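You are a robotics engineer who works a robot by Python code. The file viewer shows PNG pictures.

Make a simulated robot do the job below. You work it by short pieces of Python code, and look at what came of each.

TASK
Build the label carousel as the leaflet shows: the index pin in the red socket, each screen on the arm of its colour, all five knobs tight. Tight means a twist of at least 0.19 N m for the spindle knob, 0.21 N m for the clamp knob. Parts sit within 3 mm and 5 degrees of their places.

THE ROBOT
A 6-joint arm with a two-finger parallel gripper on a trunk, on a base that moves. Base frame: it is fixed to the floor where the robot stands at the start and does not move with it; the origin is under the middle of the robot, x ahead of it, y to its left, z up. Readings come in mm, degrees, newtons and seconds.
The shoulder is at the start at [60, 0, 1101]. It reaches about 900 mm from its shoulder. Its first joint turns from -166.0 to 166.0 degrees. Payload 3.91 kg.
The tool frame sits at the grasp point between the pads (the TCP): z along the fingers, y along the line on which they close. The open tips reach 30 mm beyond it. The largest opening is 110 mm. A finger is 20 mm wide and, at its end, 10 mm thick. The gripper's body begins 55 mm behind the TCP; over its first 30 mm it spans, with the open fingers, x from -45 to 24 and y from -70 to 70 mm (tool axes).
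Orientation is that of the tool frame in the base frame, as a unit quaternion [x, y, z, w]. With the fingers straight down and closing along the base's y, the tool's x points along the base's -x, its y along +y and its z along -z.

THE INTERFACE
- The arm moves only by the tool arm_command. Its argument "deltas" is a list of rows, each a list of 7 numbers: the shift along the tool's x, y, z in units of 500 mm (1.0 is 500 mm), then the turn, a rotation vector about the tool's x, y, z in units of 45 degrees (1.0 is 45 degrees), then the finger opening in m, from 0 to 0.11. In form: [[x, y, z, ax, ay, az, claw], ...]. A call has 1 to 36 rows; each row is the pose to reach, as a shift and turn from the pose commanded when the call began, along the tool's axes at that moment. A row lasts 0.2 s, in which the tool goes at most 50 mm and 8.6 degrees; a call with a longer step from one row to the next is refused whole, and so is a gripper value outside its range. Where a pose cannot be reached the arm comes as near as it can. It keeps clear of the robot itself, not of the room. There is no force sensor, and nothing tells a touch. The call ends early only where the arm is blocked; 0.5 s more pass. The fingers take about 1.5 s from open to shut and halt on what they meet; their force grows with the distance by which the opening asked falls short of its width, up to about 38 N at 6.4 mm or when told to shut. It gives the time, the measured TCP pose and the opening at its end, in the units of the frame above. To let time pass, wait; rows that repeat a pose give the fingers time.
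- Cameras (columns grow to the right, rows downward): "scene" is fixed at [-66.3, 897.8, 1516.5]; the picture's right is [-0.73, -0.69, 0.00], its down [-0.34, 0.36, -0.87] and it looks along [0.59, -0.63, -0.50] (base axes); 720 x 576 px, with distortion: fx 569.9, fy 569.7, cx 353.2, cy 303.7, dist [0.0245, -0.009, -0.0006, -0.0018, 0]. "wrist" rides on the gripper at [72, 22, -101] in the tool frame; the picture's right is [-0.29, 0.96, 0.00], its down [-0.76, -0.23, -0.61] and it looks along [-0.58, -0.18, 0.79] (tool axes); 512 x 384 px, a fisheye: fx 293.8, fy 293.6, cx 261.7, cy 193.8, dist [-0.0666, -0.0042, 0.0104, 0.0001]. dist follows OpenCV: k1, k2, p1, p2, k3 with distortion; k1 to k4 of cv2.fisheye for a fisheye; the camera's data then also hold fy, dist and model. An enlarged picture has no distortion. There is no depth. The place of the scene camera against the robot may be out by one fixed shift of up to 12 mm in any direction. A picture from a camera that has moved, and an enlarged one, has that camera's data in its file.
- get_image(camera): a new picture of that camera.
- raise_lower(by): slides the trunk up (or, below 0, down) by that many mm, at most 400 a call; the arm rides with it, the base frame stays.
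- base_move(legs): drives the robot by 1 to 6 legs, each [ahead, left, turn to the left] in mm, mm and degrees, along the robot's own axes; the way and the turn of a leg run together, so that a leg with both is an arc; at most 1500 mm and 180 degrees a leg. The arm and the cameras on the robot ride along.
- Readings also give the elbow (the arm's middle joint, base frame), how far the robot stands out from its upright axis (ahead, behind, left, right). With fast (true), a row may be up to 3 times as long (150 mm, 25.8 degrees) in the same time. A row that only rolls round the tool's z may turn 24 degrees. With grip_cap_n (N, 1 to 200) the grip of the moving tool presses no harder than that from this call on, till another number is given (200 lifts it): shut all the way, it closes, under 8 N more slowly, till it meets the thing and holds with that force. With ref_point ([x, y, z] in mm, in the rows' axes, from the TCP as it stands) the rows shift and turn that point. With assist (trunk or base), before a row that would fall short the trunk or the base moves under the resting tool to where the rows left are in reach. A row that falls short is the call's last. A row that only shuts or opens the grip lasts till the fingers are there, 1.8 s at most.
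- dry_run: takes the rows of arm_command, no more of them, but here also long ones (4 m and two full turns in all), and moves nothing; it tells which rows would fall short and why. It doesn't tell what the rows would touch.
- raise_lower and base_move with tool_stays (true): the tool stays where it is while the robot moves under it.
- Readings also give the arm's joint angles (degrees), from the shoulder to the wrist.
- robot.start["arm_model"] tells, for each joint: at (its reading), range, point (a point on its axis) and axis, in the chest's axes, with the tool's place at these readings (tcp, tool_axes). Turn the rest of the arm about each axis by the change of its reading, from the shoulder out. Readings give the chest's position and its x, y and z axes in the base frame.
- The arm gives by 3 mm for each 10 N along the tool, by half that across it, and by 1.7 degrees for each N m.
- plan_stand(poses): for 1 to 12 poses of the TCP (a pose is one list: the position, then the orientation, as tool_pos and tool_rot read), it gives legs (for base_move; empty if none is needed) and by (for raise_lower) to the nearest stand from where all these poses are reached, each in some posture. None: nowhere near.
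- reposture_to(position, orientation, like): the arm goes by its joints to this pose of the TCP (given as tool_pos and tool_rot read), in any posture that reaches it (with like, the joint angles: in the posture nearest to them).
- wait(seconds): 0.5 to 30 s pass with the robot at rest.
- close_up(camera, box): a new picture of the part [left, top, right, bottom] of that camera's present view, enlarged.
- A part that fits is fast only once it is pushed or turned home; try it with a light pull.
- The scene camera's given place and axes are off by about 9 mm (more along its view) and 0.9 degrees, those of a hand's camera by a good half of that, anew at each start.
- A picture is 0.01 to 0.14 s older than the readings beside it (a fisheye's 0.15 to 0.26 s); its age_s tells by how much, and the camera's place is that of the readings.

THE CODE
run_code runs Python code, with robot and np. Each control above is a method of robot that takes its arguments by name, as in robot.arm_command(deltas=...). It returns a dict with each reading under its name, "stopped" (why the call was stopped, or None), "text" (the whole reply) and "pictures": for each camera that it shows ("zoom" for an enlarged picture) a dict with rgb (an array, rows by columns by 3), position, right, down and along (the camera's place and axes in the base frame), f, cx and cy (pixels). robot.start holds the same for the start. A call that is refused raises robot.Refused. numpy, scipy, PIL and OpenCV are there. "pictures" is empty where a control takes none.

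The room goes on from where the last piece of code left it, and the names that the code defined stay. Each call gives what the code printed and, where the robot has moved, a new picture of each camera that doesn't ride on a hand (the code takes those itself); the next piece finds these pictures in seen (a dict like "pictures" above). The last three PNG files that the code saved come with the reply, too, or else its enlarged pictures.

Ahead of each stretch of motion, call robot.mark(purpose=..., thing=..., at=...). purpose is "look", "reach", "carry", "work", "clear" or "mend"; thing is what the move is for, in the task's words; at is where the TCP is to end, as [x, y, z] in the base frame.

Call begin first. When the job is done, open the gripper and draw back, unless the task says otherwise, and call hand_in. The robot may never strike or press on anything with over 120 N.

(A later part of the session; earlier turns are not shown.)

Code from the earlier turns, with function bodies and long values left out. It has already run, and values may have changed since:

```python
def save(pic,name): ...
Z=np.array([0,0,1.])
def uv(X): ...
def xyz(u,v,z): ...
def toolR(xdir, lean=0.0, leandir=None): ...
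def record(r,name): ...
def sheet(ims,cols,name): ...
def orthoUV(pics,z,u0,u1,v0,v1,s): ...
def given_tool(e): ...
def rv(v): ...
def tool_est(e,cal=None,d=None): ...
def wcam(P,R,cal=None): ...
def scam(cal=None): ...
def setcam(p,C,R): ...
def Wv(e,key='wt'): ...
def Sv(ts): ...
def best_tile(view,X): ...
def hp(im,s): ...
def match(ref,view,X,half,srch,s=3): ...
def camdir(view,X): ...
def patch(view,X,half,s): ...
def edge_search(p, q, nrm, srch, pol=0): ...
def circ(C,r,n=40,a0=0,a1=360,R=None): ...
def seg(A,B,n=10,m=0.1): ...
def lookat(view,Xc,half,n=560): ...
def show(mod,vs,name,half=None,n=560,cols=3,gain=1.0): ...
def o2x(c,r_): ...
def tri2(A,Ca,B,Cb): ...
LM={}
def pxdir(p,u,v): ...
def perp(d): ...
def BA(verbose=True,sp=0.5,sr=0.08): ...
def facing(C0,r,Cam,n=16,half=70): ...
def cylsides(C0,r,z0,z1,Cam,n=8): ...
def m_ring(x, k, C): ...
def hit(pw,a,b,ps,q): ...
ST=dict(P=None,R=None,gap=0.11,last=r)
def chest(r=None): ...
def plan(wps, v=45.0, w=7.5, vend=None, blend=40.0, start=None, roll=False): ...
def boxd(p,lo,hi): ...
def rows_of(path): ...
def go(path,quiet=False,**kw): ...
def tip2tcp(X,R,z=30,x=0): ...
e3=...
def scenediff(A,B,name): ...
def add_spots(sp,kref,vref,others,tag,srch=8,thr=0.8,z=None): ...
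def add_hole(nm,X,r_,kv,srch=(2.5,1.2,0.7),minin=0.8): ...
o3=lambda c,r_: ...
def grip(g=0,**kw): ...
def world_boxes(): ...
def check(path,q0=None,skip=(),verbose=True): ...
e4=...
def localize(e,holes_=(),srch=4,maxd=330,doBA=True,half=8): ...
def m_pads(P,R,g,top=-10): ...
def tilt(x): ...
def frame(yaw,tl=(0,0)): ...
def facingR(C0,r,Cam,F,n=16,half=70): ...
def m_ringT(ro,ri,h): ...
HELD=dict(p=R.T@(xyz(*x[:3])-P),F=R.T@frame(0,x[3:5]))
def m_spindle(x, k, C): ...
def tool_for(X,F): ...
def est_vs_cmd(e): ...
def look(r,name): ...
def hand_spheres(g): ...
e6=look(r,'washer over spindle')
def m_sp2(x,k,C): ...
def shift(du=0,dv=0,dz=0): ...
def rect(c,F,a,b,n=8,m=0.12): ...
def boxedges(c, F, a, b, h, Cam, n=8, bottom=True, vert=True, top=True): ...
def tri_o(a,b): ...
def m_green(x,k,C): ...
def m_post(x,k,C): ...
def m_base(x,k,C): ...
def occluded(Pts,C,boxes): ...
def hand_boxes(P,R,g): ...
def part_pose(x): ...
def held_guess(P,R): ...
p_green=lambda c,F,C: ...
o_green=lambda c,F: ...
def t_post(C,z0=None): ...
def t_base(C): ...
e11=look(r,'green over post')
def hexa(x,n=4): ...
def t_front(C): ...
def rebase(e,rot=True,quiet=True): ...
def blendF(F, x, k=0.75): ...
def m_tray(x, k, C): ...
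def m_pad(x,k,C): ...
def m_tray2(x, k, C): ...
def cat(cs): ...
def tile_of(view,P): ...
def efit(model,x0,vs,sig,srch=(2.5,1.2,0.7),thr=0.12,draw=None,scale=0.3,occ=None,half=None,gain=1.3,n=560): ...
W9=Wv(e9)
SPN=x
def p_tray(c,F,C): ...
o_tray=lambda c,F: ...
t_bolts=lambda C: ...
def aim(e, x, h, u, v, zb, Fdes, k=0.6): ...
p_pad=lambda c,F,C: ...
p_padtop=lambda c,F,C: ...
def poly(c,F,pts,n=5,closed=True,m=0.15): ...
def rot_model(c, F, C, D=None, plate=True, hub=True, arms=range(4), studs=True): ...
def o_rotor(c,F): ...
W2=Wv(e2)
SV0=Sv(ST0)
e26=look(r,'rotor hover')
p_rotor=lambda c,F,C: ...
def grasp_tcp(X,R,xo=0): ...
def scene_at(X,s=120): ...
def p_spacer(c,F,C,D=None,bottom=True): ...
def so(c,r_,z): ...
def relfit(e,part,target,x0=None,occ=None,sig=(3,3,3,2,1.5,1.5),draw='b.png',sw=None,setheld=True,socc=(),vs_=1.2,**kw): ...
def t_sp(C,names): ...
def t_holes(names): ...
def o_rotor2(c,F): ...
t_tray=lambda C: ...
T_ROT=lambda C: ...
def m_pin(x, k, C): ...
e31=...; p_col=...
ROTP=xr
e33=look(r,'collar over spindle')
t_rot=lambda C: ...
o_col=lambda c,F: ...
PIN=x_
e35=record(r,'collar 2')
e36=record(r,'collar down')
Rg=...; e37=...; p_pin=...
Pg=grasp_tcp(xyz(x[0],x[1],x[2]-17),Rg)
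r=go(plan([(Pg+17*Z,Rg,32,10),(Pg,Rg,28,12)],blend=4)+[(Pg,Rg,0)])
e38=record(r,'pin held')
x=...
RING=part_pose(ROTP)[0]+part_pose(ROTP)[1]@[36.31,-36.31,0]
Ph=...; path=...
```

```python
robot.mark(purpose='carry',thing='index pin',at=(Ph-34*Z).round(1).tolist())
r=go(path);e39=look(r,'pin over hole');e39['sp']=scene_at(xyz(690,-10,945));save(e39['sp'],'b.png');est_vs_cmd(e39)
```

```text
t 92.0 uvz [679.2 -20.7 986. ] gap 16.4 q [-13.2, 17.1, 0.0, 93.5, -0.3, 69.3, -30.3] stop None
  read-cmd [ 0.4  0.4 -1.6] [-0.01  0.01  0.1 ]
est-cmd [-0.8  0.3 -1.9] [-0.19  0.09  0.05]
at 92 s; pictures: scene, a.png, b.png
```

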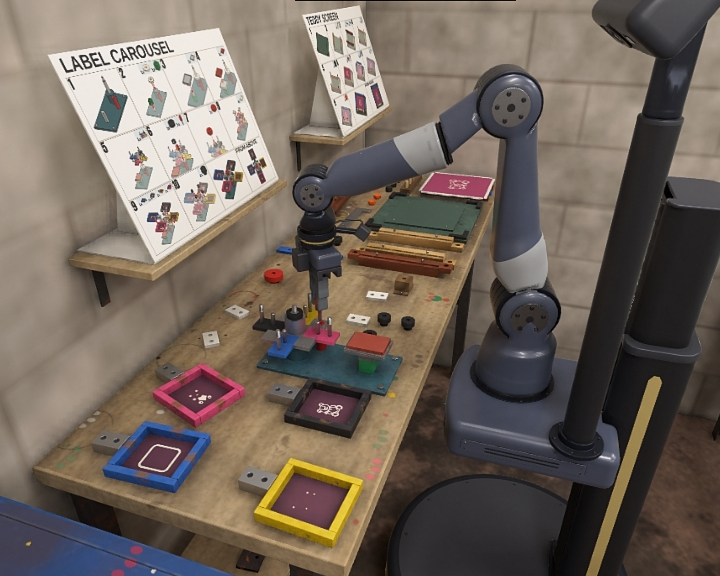

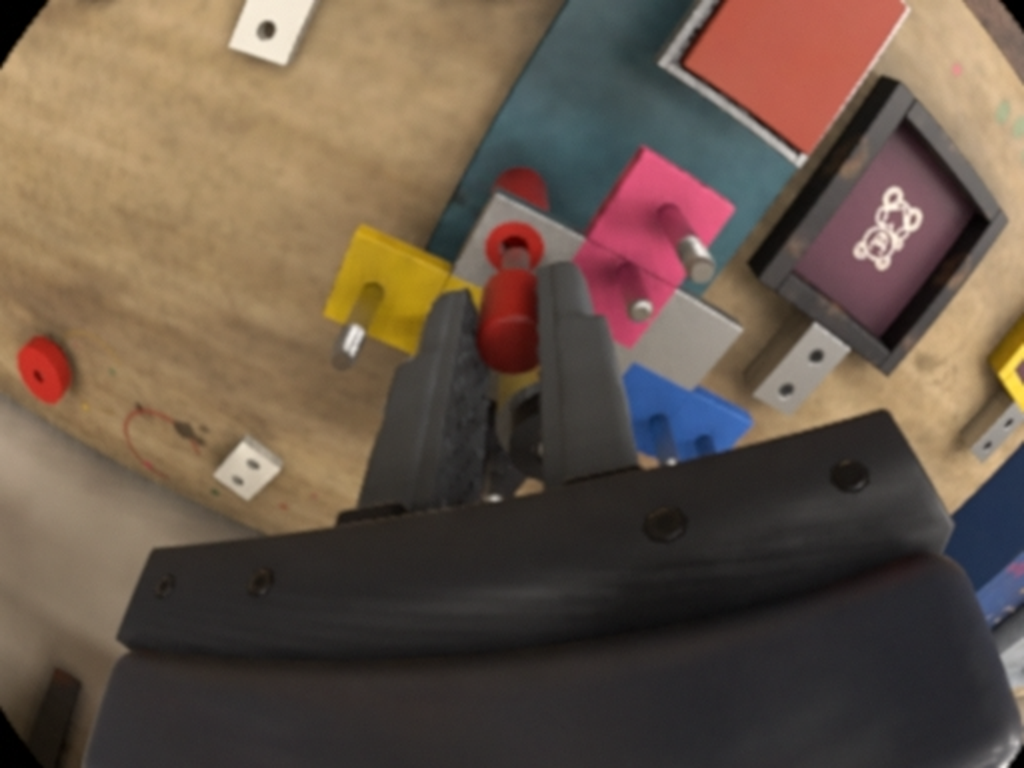

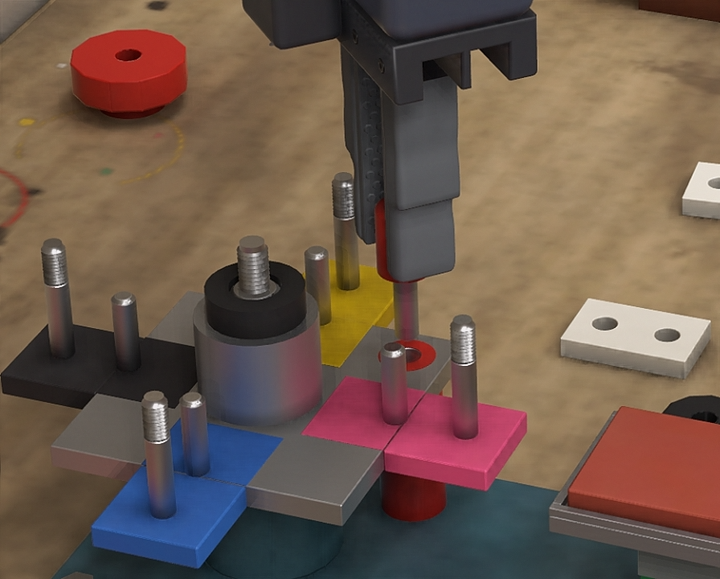

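```python
PINR=4.0
o_pin=lambda c,F:[(c-12*F[:,2],F@rv([0,0,a]),(8,3.3,11.7)) for a in(0,45,90,135)]+[(c-37*F[:,2],F,(2.8,2.8,12))]
def p_pin2(c,F,C):
    return p_pin(c,F,C,26)+[facingR(c-(23.8+25.2)*F[:,2],3.9,C,F,8,60)]
def o_studs(c,F): return [(c+F@rv([0,0,90*i])@[r_,0,h/2],F,(3.3,3.3,h/2-.5)) for i in range(4) for r_,h in((47.15,27),(71.16,42))]
rot_occ=lambda:o_rotor2(*part_pose(ROTP))+o_studs(*part_pose(ROTP))
x=relfit(e39,p_pin2,lambda C:t_rot(C)+t_tray(C),occ=o_pin,socc=o_rotor2(*part_pose(ROTP)),sig=(3,3,3,.01,1.5,1.5),thr=0.08,srch=(3,1.5,.7));c,F=part_pose(x);print('tip',uv(c-50*F[:,2]))
P,R=tool_est(e39);vs=[Wv(e39),Sv(e39['sp'])];ob=hand_boxes(P,R,16.4)+o_pin(c,F)+rot_occ()
xh,o=efit(lambda x,k,C:[circ(xyz(*x[:3]),9.3,32),circ(xyz(*x[:3]),x[3],24)],[*uv(RING),4.4],vs,[1,1,.3,.3],occ=ob,srch=(1,.5));print('hole',xh.round(2),o)
show(lambda k,C:p_pin2(c,F,C)[-3:]+[circ(xyz(*xh[:3]),xh[3],24)],vs,'c.png',n=700,half=22,gain=1.3)
```

```text
part [679.87 -19.98 972.97  50.05   0.03   0.02] view shift [ 0.54  0.49  1.85 -0.01  0.08  0.07] {'n': [166, 42], 'inl': 0.9, 'rms': 0.13} in tool [-1.24 -0.7  14.58] est-cmd [-0.3  0.8 -0. ]
tip [679.9 -19.9 923. ]
hole [680.34 -20.61 915.71   4.52] {'n': [41, 31], 'inl': 0.95, 'rms': 0.12}
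at 92 s; pictures: b.png, c.png
```

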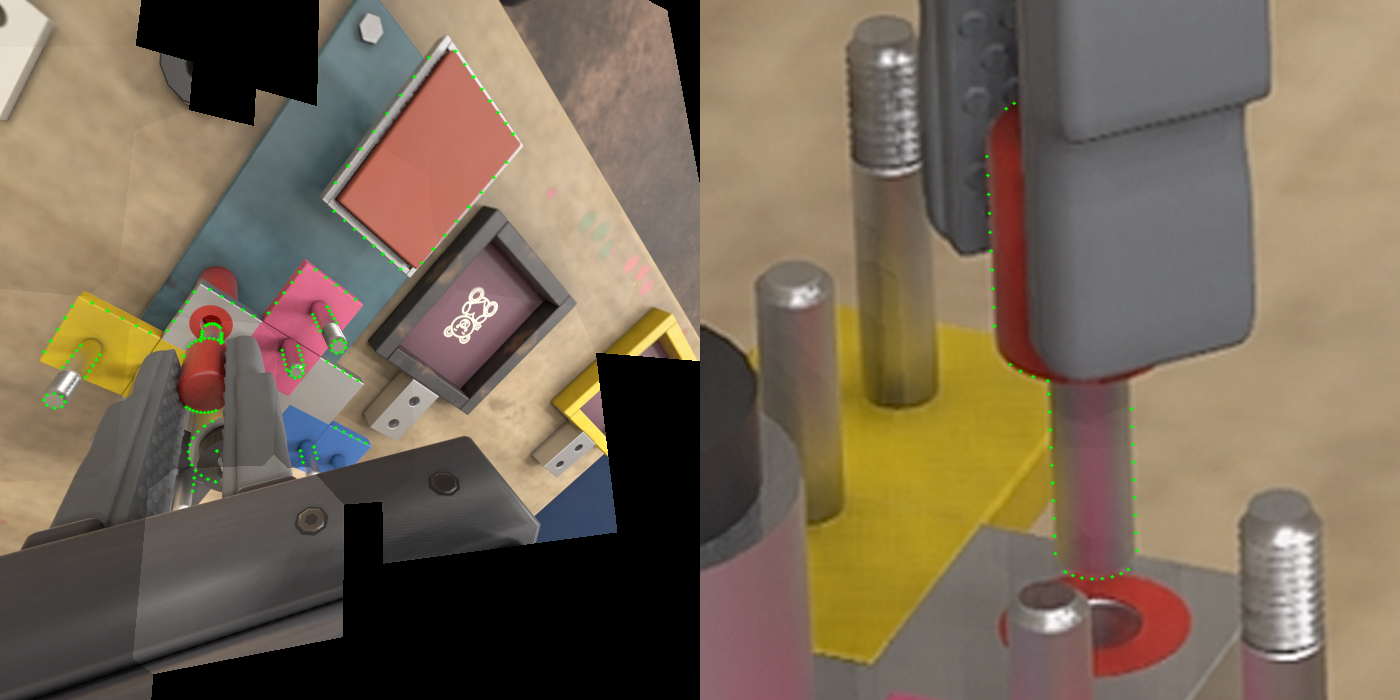

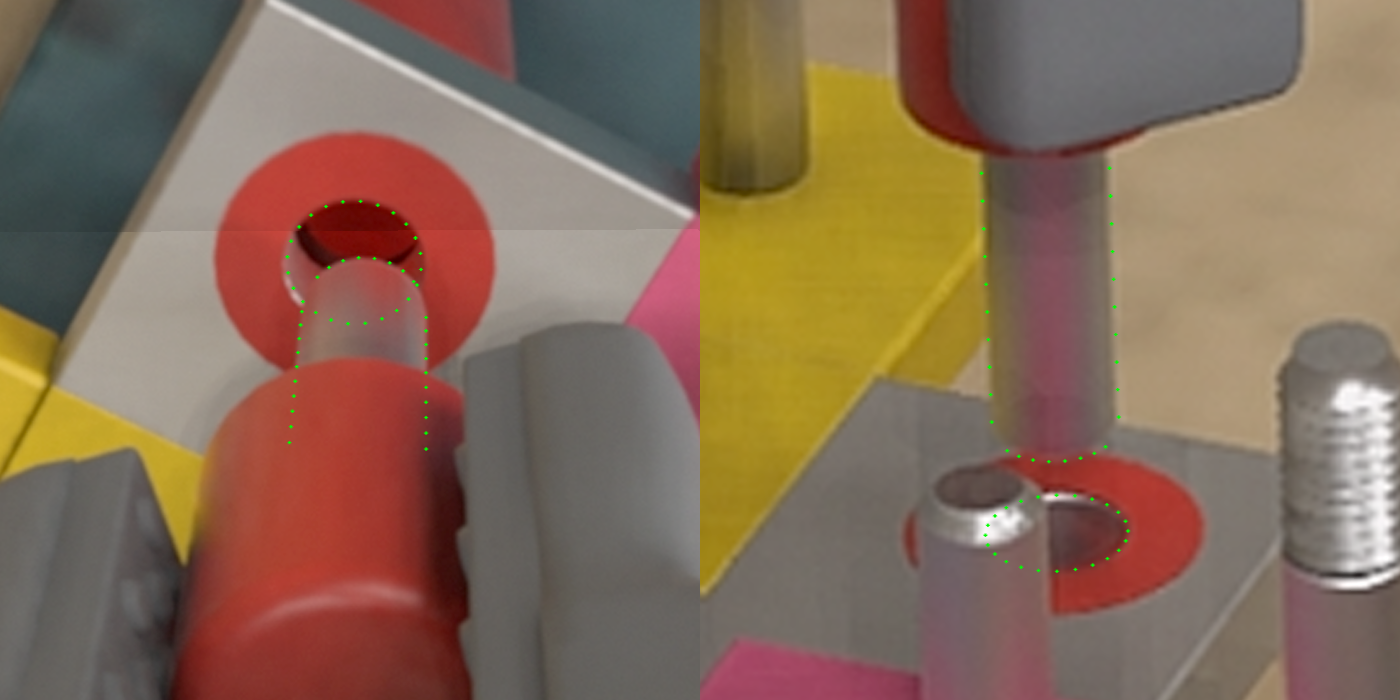

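```python
def pinlook(r,name):
    e=record(r,name);e['sp']=scene_at(xyz(690,-10,935))
    def pp(c,F,C):
        m=p_pin(c,F,C);ex=c[2]-30-918
        return m+(p_pin(c,F,C,26)[-2:] if False else [])
    x=relfit(e,pp,lambda C:t_rot(C)+t_tray(C),occ=o_pin,socc=o_rotor2(*part_pose(ROTP)),sig=(1,1,3,.01,.3,.3),thr=0.08,srch=(3,1.5,.7),setheld=False);return e,x
rebase(e39);d=xyz(xh[0],xh[1],0)-(c-50*F[:,2])*[1,1,0];P1=ST['P']+d
r=go([(P1-2*Z,ST['R'],0),(P1-5*Z,ST['R'],0),(P1-8*Z,ST['R'],0),(P1-11*Z,ST['R'],0)]);e40,x=pinlook(r,'pin in plate');print('tip z',x[2]-50)
if x[2]-50<913.8:
    r=go([(shift(0,0,-3.5),ST['R'],0),(shift(0,0,-7),ST['R'],0),(shift(0,0,-10.5),ST['R'],0)]);e41,x=pinlook(r,'pin in socket');print('tip z',x[2]-50)
```

```text
t 93.2 uvz [677.9 -21.2 975.3] gap 16.4 q [-13.0, 17.9, 0.0, 94.5, -0.3, 67.5, -30.5] stop None
  read-cmd [-1.1 -0.2 -1.3] [ 0.19 -0.16 -0.02]
part [680.1  -20.81 963.94  50.     0.12  -0.16] view shift [ 0.4   0.5   0.89 -0.06  0.08  0.05] {'n': [162, 10], 'inl': 0.89, 'rms': 0.13} in tool [-0.78 -0.37 13.86] est-cmd [ 0.3 -0.1  1.2]
tip z 913.938681194272
at 93 s; pictures: scene, b.png
```

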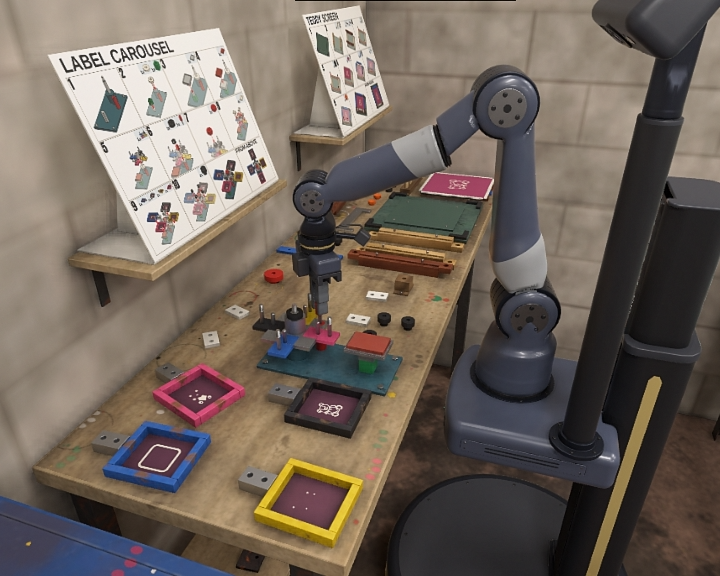

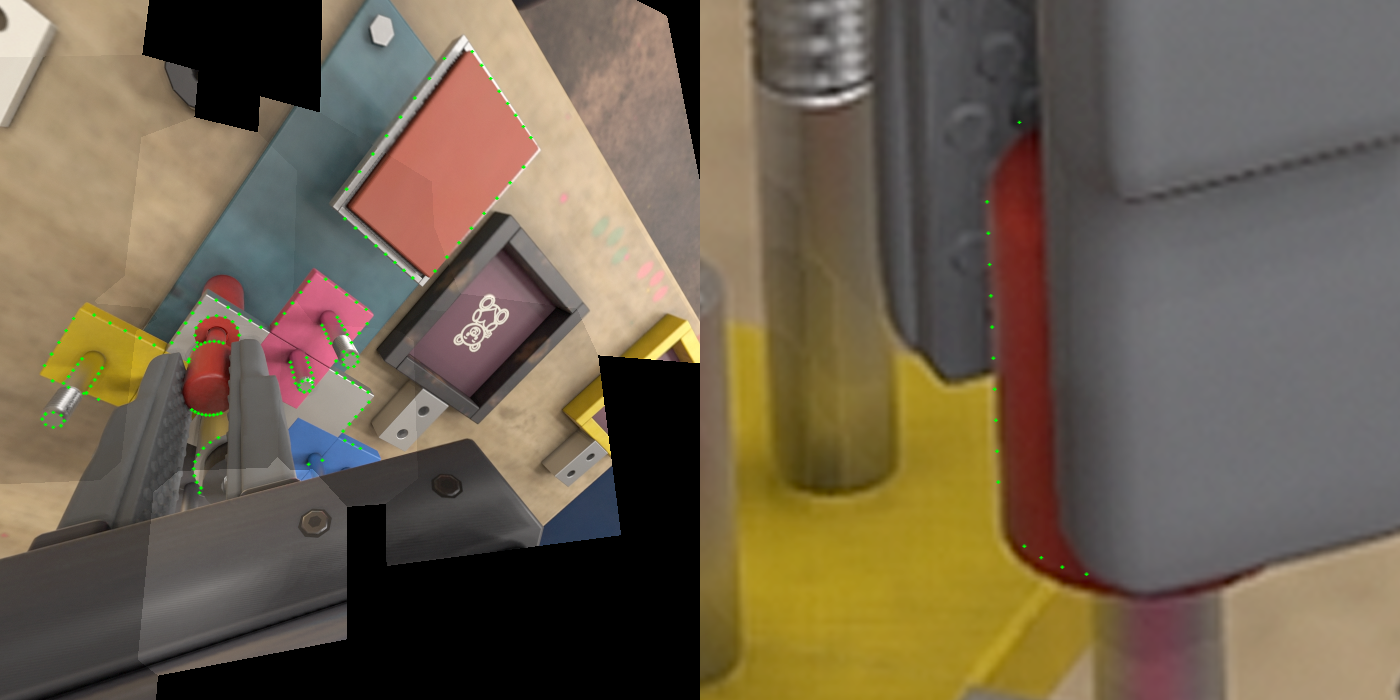

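```python
def tipz(e): P,R=tool_est(e);return (P+R@HELD['p'])[2]-50
print(tipz(e40))
r=go([(shift(0,0,-3.5),ST['R'],0),(shift(0,0,-7),ST['R'],0),(shift(0,0,-11),ST['R'],0)]);e41,x=pinlook(r,'pin in socket');print('tip z',x[2]-50,tipz(e41))
if tipz(e41)<903.6:
    dz=915.7+23.8-50-tipz(e41)-1.5
    robot.mark(purpose='work',thing='index pin',at=shift(0,0,dz).round(1).tolist())
    r=go(plan([(shift(0,0,dz),None,None,4)]));e42,x=pinlook(r,'pin home');print('top z',x[2],tipz(e42)+50)
    save(e42['sp'],'c.png')
```

```text
913.2138037065503
t 94.2 uvz [678.5 -21.3 964.4] gap 16.4 q [-13.0, 18.7, 0.0, 95.6, -0.2, 65.6, -30.5] stop None
  read-cmd [-0.5 -0.4 -1.2] [ 0.19 -0.16 -0.02]
part [679.61 -20.23 952.25  50.03   0.1   -0.05] view shift [ 0.54  0.66  1.19 -0.05  0.01  0.02] {'n': [157, 16], 'inl': 0.94, 'rms': 0.13} in tool [-1.21 -0.67 14.68] est-cmd [-0.8  0.4  1.4]
tip z 902.2540995408576 902.3526140064087
t 95.6 uvz [677.7 -21.5 952.5] gap 16.4 q [-13.0, 19.7, 0.0, 96.7, -0.2, 63.3, -30.5] stop None
  read-cmd [-1.3 -0.6  1.3] [ 0.26 -0.25  0.04]
part [679.6  -20.77 939.96  50.01   0.12  -0.09] view shift [ 0.55  0.25  0.92 -0.07 -0.12  0.08] {'n': [130, 12], 'inl': 0.85, 'rms': 0.15} in tool [-0.5  -0.51 13.56] est-cmd [-0.2  0.2  2.3]
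top z 939.9579160812383 938.9334314988117
at 96 s; pictures: scene, b.png, c.png
```

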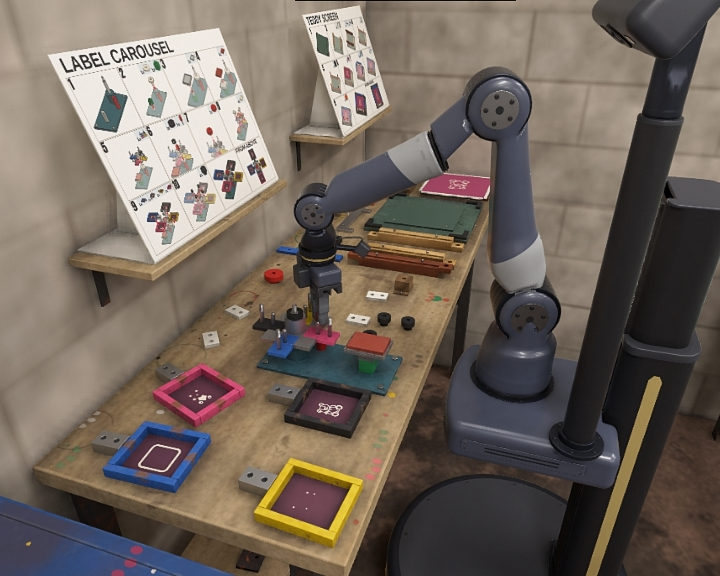

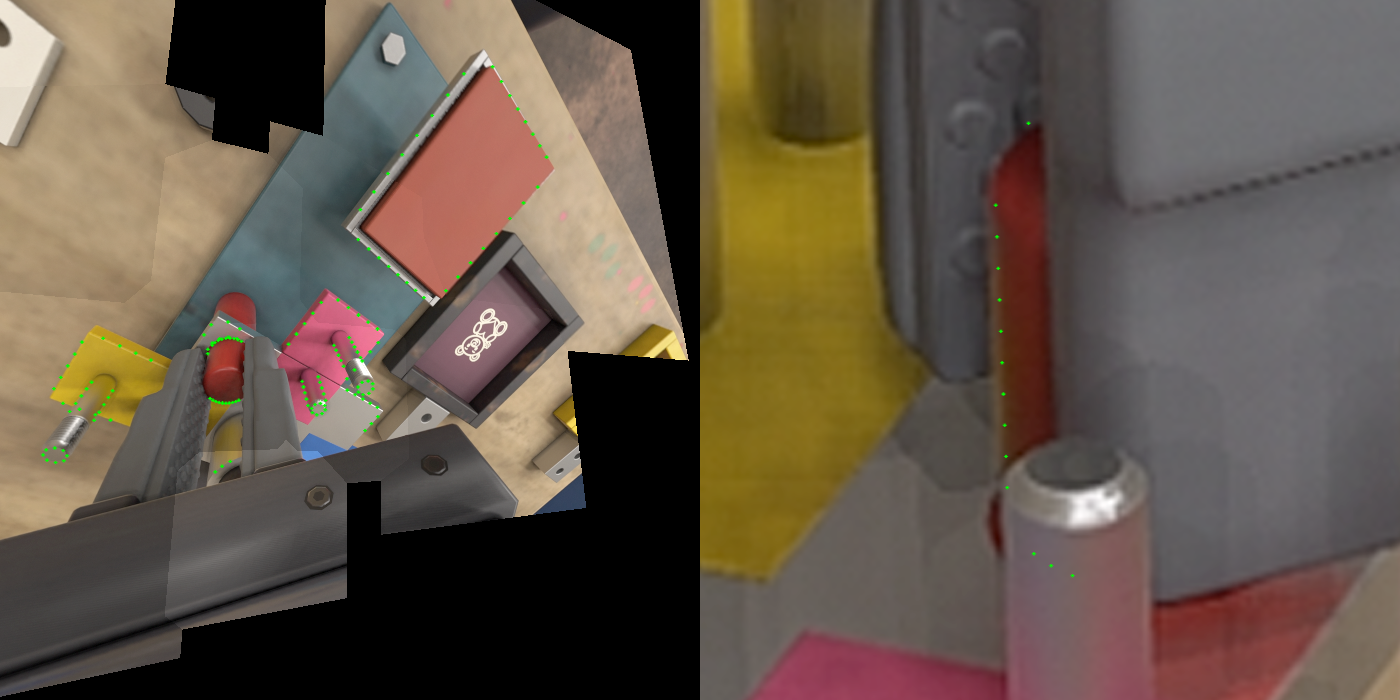

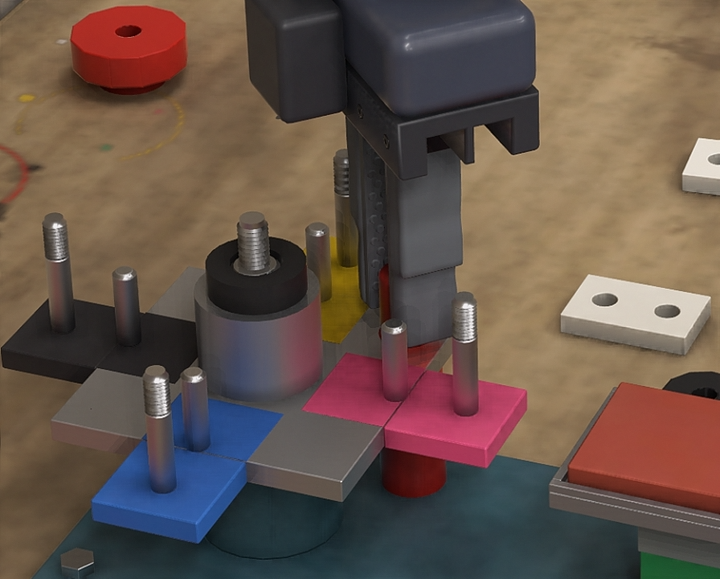

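```python
def p_knob(c,F,C,Rr,hh,H,rn,rh,hole=True):
    # c: top centre; F's x points at a corner; head height hh, whole height H, neck radius rn
    k=[F@rv([0,0,30*i])[:,0]*Rr for i in range(13)];z=F[:,2];m=[seg(c+k[i],c+k[i+1],3,0.2) for i in range(12)]
    d=C-c;vis=[(d-(k[i]+k[i+1])/2)@(k[i]+k[i+1])>0 for i in range(12)]
    m+=[seg(c+k[i]-hh*z,c+k[i+1]-hh*z,3,0.2) for i in range(12) if vis[i] and (d-(k[i]+k[i+1])/2)@(k[i]+k[i+1])>0.15*2*Rr*np.linalg.norm(d)]
    if np.linalg.norm(d)>500: m+=[seg(c+k[i],c+k[i]-hh*z,5,0.2) for i in range(12) if vis[i]!=vis[i-1]]
    if hole: m+=[circ(c,rh,16,R=F)]
    if rn and np.linalg.norm(d)>500: m+=[facingR(c-H*z,rn,C,F,8,50)]
    return m
W26=Wv(e26);W33=Wv(e33);W6=Wv(e6);SR=Sv(e26['sh'])
g=uv(so(963,109,871.5));print(g);best=None
for yw in(0,10,20):
    x,o=efit(lambda x,k,C:p_knob(xyz(*x[:3]),frame(x[3]),C,*x[4:]),[*g,yw,24,14,22,16,5.2],[SR,W26,W33],[3,3,2,10,2,2,2,2,.5],srch=(2.5,1.2,.6))
    if best is None or o['inl']>best[1]['inl']: best=(x,o)
x,o=efit(lambda x,k,C:p_knob(xyz(*x[:3]),frame(x[3]),C,*x[4:]),best[0],[SR,W26,W33],[3,3,2,10,2,2,2,2,.5],srch=(1.2,.6),draw='a.png');print('red knob',x.round(2),o);RKN=x
KN={};W31=Wv(e31)
for nm,vs_ in(('k1',[SV0,W31,W2]),('k2',[SV0,W31,W9]),('k3',[SV0,W9,Wv(e11)]),('k4',[Sv(e4['sh']),Wv(e3),Wv(e4)])):
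    best=None
    for yw in(0,10,20):
        x,o=efit(lambda x,k,C:p_knob(xyz(*x[:3]),frame(x[3]),C,*x[4:]),[*uv(LM[nm]['X']),yw,15.3,14,22,9,4.25],vs_,[1,1,1,10,1,1,1,1,.3],srch=(1.2,.6),thr=0.06)
        if best is None or o['rms']/o['inl']**2<best[1]['rms']/best[1]['inl']**2: best=(x,o)
    print(nm,best[0].round(2),best[1]);KN[nm]=best[0]
    if nm=='k1': show(lambda k,C:p_knob(xyz(*best[0][:3]),frame(best[0][3]),C,*best[0][4:]),vs_,'b.png',gain=1.8)
```

```text
[ 904.7 -260.7  871.5]
red knob [ 904.82 -261.3   870.99    9.71   24.05   13.68   21.39   14.87    5.11] {'n': [75, 65, 48], 'inl': 0.85, 'rms': 0.17}
k1 [ 588.81 -158.08  871.15    5.93   14.95   12.16   21.97    9.01    4.3 ] {'n': [77, 64, 38], 'inl': 0.85, 'rms': 0.14}
k2 [ 535.57 -158.56  871.17    0.99   15.05   11.65   21.51    8.93    4.32] {'n': [75, 58, 61], 'inl': 0.91, 'rms': 0.13}
k3 [596.91 -81.2  871.09   7.8   15.01  12.3   21.95   8.91   4.2 ] {'n': [76, 52, 44], 'inl': 0.8, 'rms': 0.16}
k4 [ 833.07 -514.22  871.29   -1.81   15.01   11.74   22.01    9.02    4.31] {'n': [65, 60, 61], 'inl': 0.89, 'rms': 0.13}
at 96 s; pictures: a.png, b.png
```

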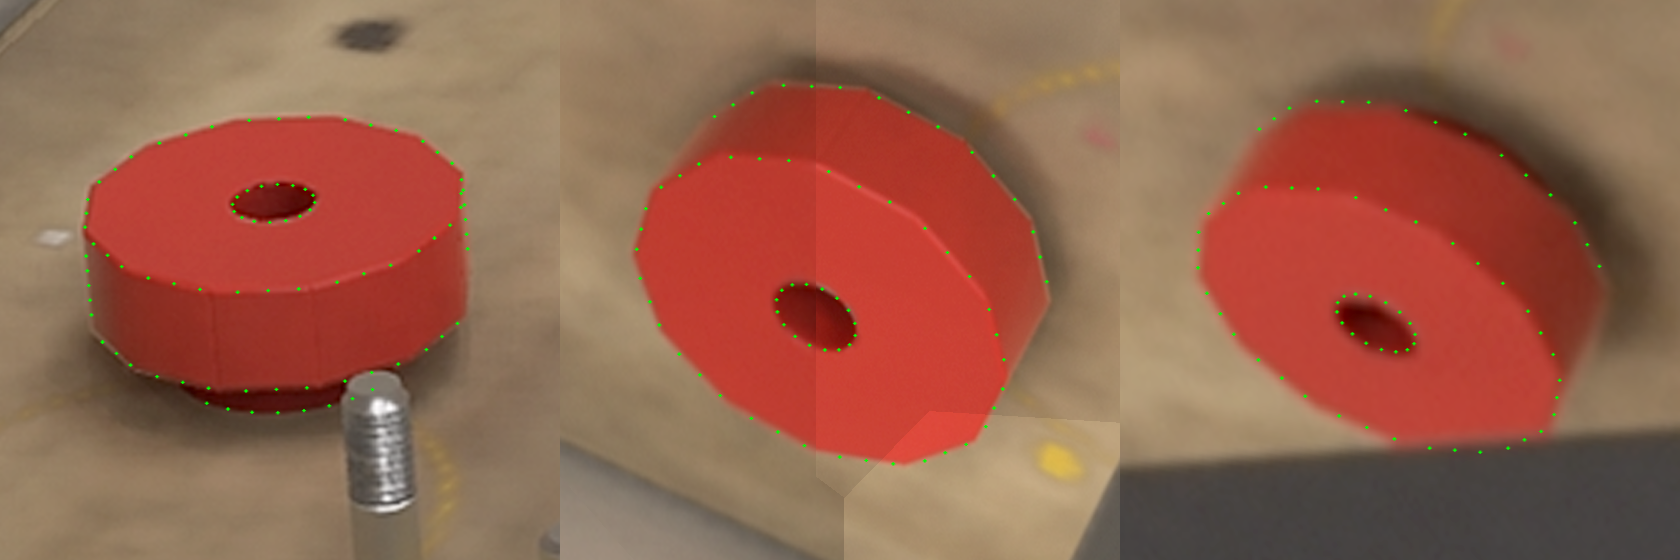

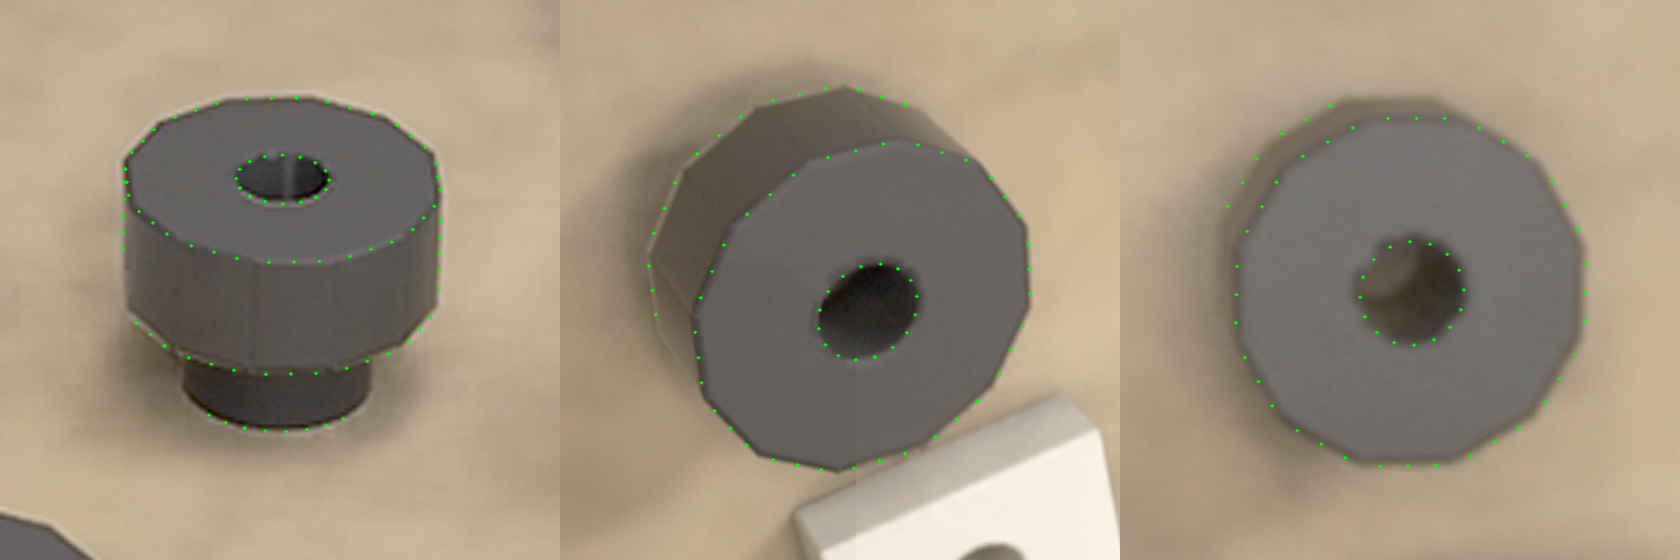

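```python
def grasp_at(X,R,z,xo=0): return np.array(X,float)-R@np.array([xo-0.3,-0.55,z])
Rg=toolR(180+RKN[3]+15,22);Pg=grasp_at(xyz(RKN[0],RKN[1],RKN[2]-7),Rg,23,1)
st=(ST['P'],ST['R'],24)
path=plan([(shift(0,0,55),None,24,25),(Pg+xyz(-110,0,85),toolR(207,14),62),(Pg+xyz(-18,-8,34),Rg,64,30)],blend=20,start=st);c=check(path,skip=['rotor'])
print([uv(p[0]+p[1]@[0,0,30]).tolist() for p in path]);check(plan([(Pg,None,None,10)],start=path[-1]),c['q'])
# twist test at the spindle
Xk=xyz(SPN[0],SPN[1],985)
for a0,a1 in((260,100),(250,130)):
    pp=[(grasp_at(Xk,toolR(a,22),23,1),toolR(a,22),46) for a in np.arange(a0,a1-1,-8)];check(pp,q0=np.array([-17,20,0,90,0,60,-60.]),skip=['rotor'])
pp=[(grasp_at(Xk,toolR(a),23),toolR(a),46) for a in np.arange(365,30,-10)];check(pp,q0=np.array([-17,20,0,90,0,60,-165.]),skip=['rotor'])
for a in range(0,360,30): print(a,check([(grasp_at(Xk-15*Z,toolR(a),23),toolR(a),60)],q0=np.array([-17,20,0,90,0,60,197.-a]),skip=['rotor'],verbose=False)['worst'])
```

```text
14 rows; bad 0 q end [ 22.  45.  67.  19.  54. -54.] j5 min 54.0 j6 -54.0 -30.0 dq [6. 4. 4. 2. 4. 4.] {'shelf': (30.8, 'wrist', 12), 'leaflet': (44.4, 'body', 6), 'wall': (59.0, 'body', 13)}
[[679.0, -21.1, 928.6], [679.0, -21.1, 949.5], [680.1, -23.4, 971.3], [694.6, -53.8, 971.3], [712.7, -91.5, 965.8], [730.8, -129.3, 960.3], [749.0, -167.1, 954.8], [767.1, -205.0, 949.4], [785.3, -243.0, 944.0], [807.4, -261.8, 934.4], [833.1, -263.5, 921.0], [858.7, -265.3, 907.7], [881.5, -266.9, 895.9], [889.6, -267.4, 891.8]]
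6 rows; bad 0 q end [ 20.  49.  65.  19.  51. -54.] j5 min 51.0 j6 -54.0 -54.0 dq [0. 1. 0. 0. 1. 0.] {'shelf': (28.4, 'wrist', 2), 'leaflet': (44.3, 'wrist', 1), 'wall': (41.0, 'body', 5)}
21 rows; bad 0 q end [-27.  27.  80. -21.  82. 113.] j5 min 47.0 j6 -82.0 113.0 dq [11.  2.  2. 23.  6. 22.] {'shelf': (45.1, 'body', 20), 'leaflet': (51.7, 'body', 20)}
16 rows; bad 0 q end [-28.  20.  88. -23.  69.  87.] j5 min 47.0 j6 -71.0 87.0 dq [10.  3.  3. 22.  4. 13.] {'shelf': (50.9, 'body', 0), 'leaflet': (57.4, 'body', 0)}
34 rows; bad 0 q end [-16.  23.  82.   0.  75. 163.] j5 min 60.0 j6 -167.0 163.0 dq [ 1.  3.  8.  0. 15. 10.] {'shelf': (1.3, 'cam', 0), 'leaflet': (6.3, 'cam', 0)}
0 {'shelf': (3.4, 'cam', 0), 'leaflet': (11.6, 'cam', 0)}
30 {'shelf': (1.7, 'cam', 0), 'leaflet': (10.1, 'cam', 0)}
60 {'shelf': (23.5, 'cam', 0), 'leaflet': (30.6, 'cam', 0)}
90 {'shelf': (46.2, 'body', 0), 'leaflet': (56.6, 'body', 0)}
120 {'shelf': (37.1, 'body', 0), 'leaflet': (48.3, 'body', 0)}
150 {'shelf': (45.7, 'body', 0), 'leaflet': (56.1, 'body', 0)}
180 {}
210 {'shelf': (46.2, 'body', 0), 'leaflet': (56.6, 'body', 0)}
240 {'shelf': (38.0, 'body', 0), 'leaflet': (49.0, 'body', 0)}
270 {'shelf': (47.2, 'body', 0), 'leaflet': (57.5, 'body', 0)}
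300 {'shelf': (47.3, 'body', 0), 'leaflet': (57.6, 'body', 0)}
330 {'shelf': (28.2, 'cam', 0), 'leaflet': (35.1, 'cam', 0)}
at 96 s; pictures: none, as the robot has not moved
```

```python
robot.mark(purpose='clear',thing='index pin',at=shift(0,0,55).round(1).tolist())
r=go([(ST['P'],ST['R'],24)],quiet=True)
robot.mark(purpose='reach',thing='spindle knob',at=Pg.round(1).tolist())
r=go(path);e43=look(r,'red knob hover')
p_red=lambda c,F,C:p_knob(c,F,C,24.05,13.8,21.6,14.9,5.15)
x=relfit(e43,p_red,lambda C:t_holes(['bar2','bar'])+t_sp(C,['sp3']),x0=[*RKN[:4],0,0],sig=(1,1,.3,2,.05,.05),setheld=False,srch=(3,1.5,.7),draw='c.png')
e43['rot']=scene_at(xyz(716,15,925));save(e43['rot'],'b.png')
xr,o=efit(lambda x,k,C:rot_model(*part_pose(x),C),ROTP,[Sv(e43['rot'])],[.3,.3,.3,2,.3,.3],occ=o_rotor2(*part_pose(ROTP)),srch=(1.5,.7));print('rotor',xr.round(2),o)
```

```text
t 100.6 uvz [ 877.4 -272.7  919. ] gap 63.6 q [22.0, 44.4, 0.0, 67.4, 19.4, 53.8, -55.0] stop None
  read-cmd [-2.  -0.6 -0.6] [ 0.08 -0.29  0.01]
part [ 904.99 -261.65  870.92    9.36   -0.      0.02] view shift [-0.13 -1.93 -1.05 -0.06 -0.02 -0.03] {'n': [137, 60], 'inl': 0.92, 'rms': 0.16} in tool [-7.92 -0.05 55.51] est-cmd [-0.1 -1.3 -0.2]
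rotor [716.54  15.57 915.29 -90.03  -0.04   0.03] {'n': [240], 'inl': 0.79, 'rms': 0.13}
at 101 s; pictures: scene, a.png, c.png, b.png
```

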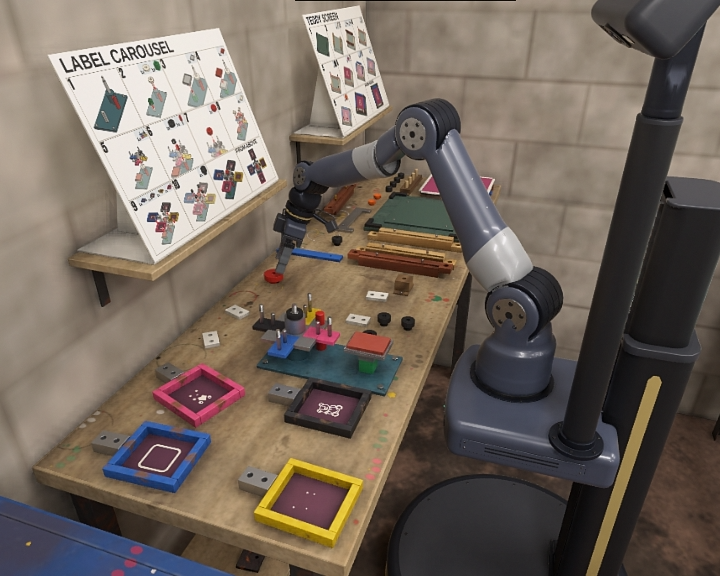

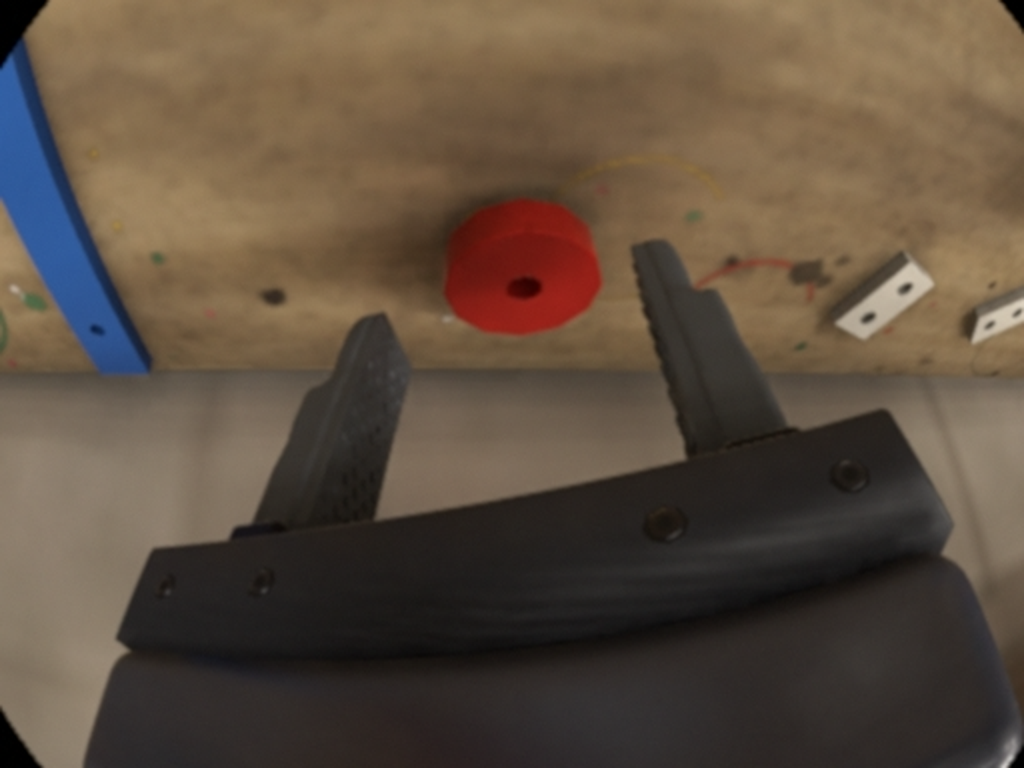

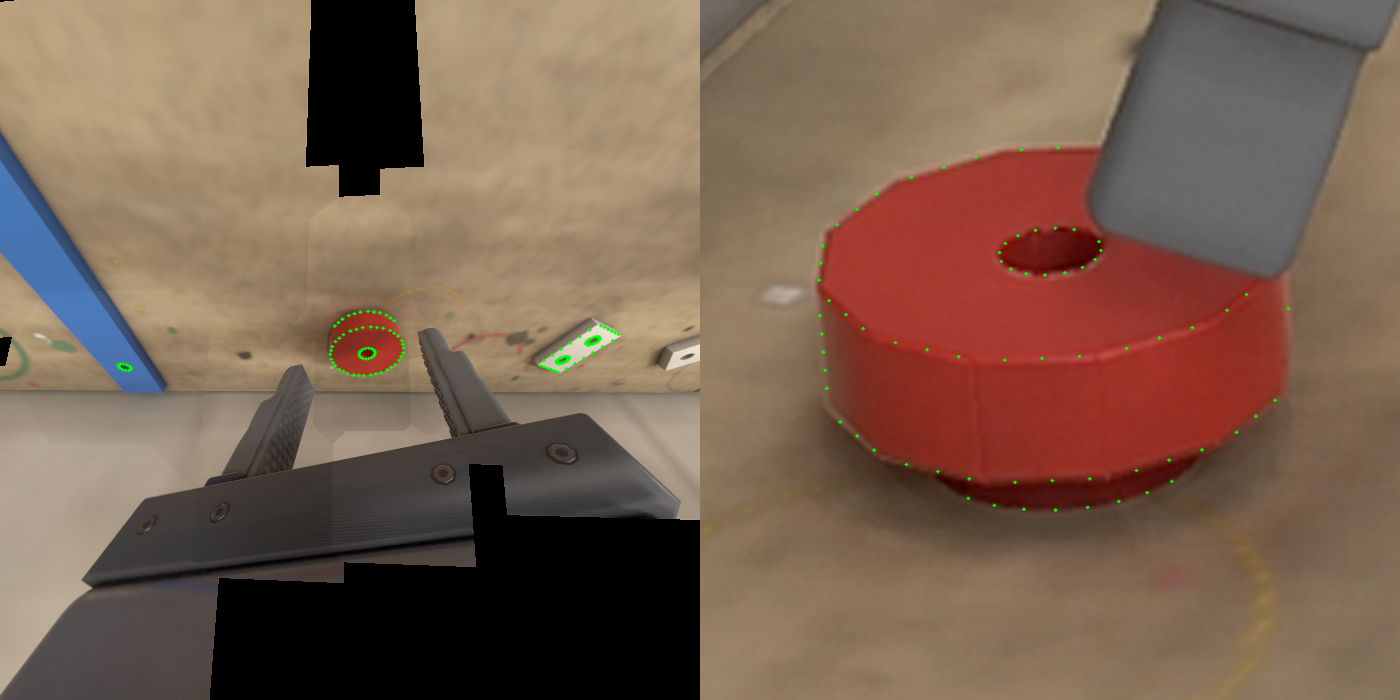

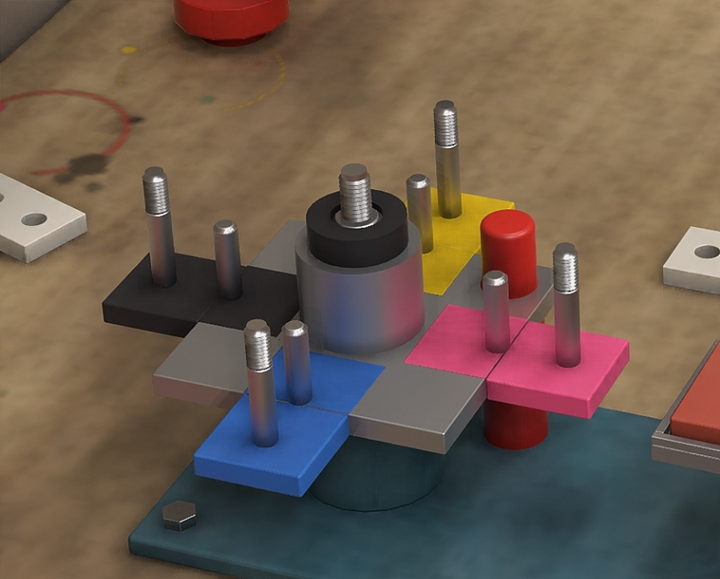

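```python
ROTP=xr;RKN[:4]=x[:4];rebase(e43)
Rg=toolR(180+RKN[3]+15,22);Pg=grasp_at(xyz(RKN[0],RKN[1],RKN[2]-7),Rg,23,1)
r=go(plan([(Pg,Rg,56,13)])+[(Pg,Rg,0)])
o_red=lambda c,F:[(c-7*F[:,2],F@rv([0,0,15+a]),(22.7,6,6.6)) for a in range(0,180,30)]
e44=record(r,'red held');x=relfit(e44,p_red,lambda C:t_holes(['bar2','bar'])+t_sp(C,['sp3']),x0=[*RKN[:4],0,0],sig=(2,2,.3,2,.5,.5),draw='c.png')
Ph,Rh=tool_for(xyz(SPN[0],SPN[1],972+22+5),frame(x[3]+35))
path=plan([(shift(-12,-4,22),None,None,18),(shift(-110,0,105),None,None,40),(Ph+xyz(5,-70,14),Rh,None),(Ph+10*Z,Rh,None,30),(Ph,Rh,None,8)],blend=25);c=check(path)
print([uv(p[0]+p[1]@HELD['p']-22*Z).tolist() for p in path])
if r['finger_gap']>40 and c['bad']==0 and c['min']>15:
    robot.mark(purpose='carry',thing='spindle knob',at=(Ph-8*Z).round(1).tolist())
    r=go(path);e45=look(r,'red over spindle');e45['sp']=scene_at(xyz(716,15,975))
    x=relfit(e45,p_red,lambda C:t_rot(C),occ=o_red,socc=o_rotor2(*part_pose(ROTP)),sig=(3,3,3,2,1.5,1.5),srch=(3,1.5,.7));c,F=part_pose(x);print('bottom',uv(c-22*F[:,2]))
```

```text
t 103.1 uvz [ 897.  -262.3  884.3] gap 45.5 q [20.2, 49.1, 0.0, 65.3, 19.1, 51.0, -53.1] stop None
  read-cmd [-0.5  2.2 -1.2] [-0.01  0.24 -0.36]
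part [ 904.67 -260.61  870.98   10.41    0.14    0.44] view shift [ 0.82 -1.85 -0.28 -0.01 -0.02 -0.04] {'n': [120, 30], 'inl': 0.91, 'rms': 0.15} in tool [-1.65 -0.59 16.27] est-cmd [ 0.1  1.3 -0. ]
15 rows; bad 0 q end [ -8.  14.  95.  20.  58. -58.] j5 min 51.0 j6 -68.0 -53.0 dq [5. 6. 5. 1. 2. 4.] {'shelf': (27.0, 'wrist', 1), 'leaflet': (36.6, 'body', 7), 'wall': (44.0, 'body', 0), 'rotor': (24.8, 'finger', 14)}
[[901.9, -262.8, 854.1], [892.7, -265.0, 868.8], [869.3, -264.9, 890.8], [840.0, -263.7, 915.6], [810.7, -262.5, 940.4], [788.3, -243.0, 957.2], [773.9, -202.2, 964.7], [759.4, -161.2, 972.0], [744.9, -120.2, 979.3], [730.3, -79.4, 986.6], [720.8, -43.5, 990.2], [718.5, -14.6, 988.7], [716.8, 10.0, 986.2], [716.4, 15.4, 980.0], [716.4, 15.4, 977.0]]
t 107.2 uvz [ 712.1   10.1 1012.1] gap 45.5 q [-8.0, 14.4, 0.0, 94.6, 19.6, 57.8, -58.1] stop None
  read-cmd [ 0.1  0.9 -1.4] [-0.12  0.09 -0.27]
part [716.02  16.63 999.95  43.04   0.18   0.42] view shift [-0.22  0.6   1.18 -0.   -0.08 -0.01] {'n': [266, 52], 'inl': 0.86, 'rms': 0.13} in tool [-1.65 -0.45 16.04] est-cmd [-0.2  1.2  0.7]
bottom [715.9  16.7 977.9]
at 107 s; pictures: scene, c.png, a.png, b.png
```

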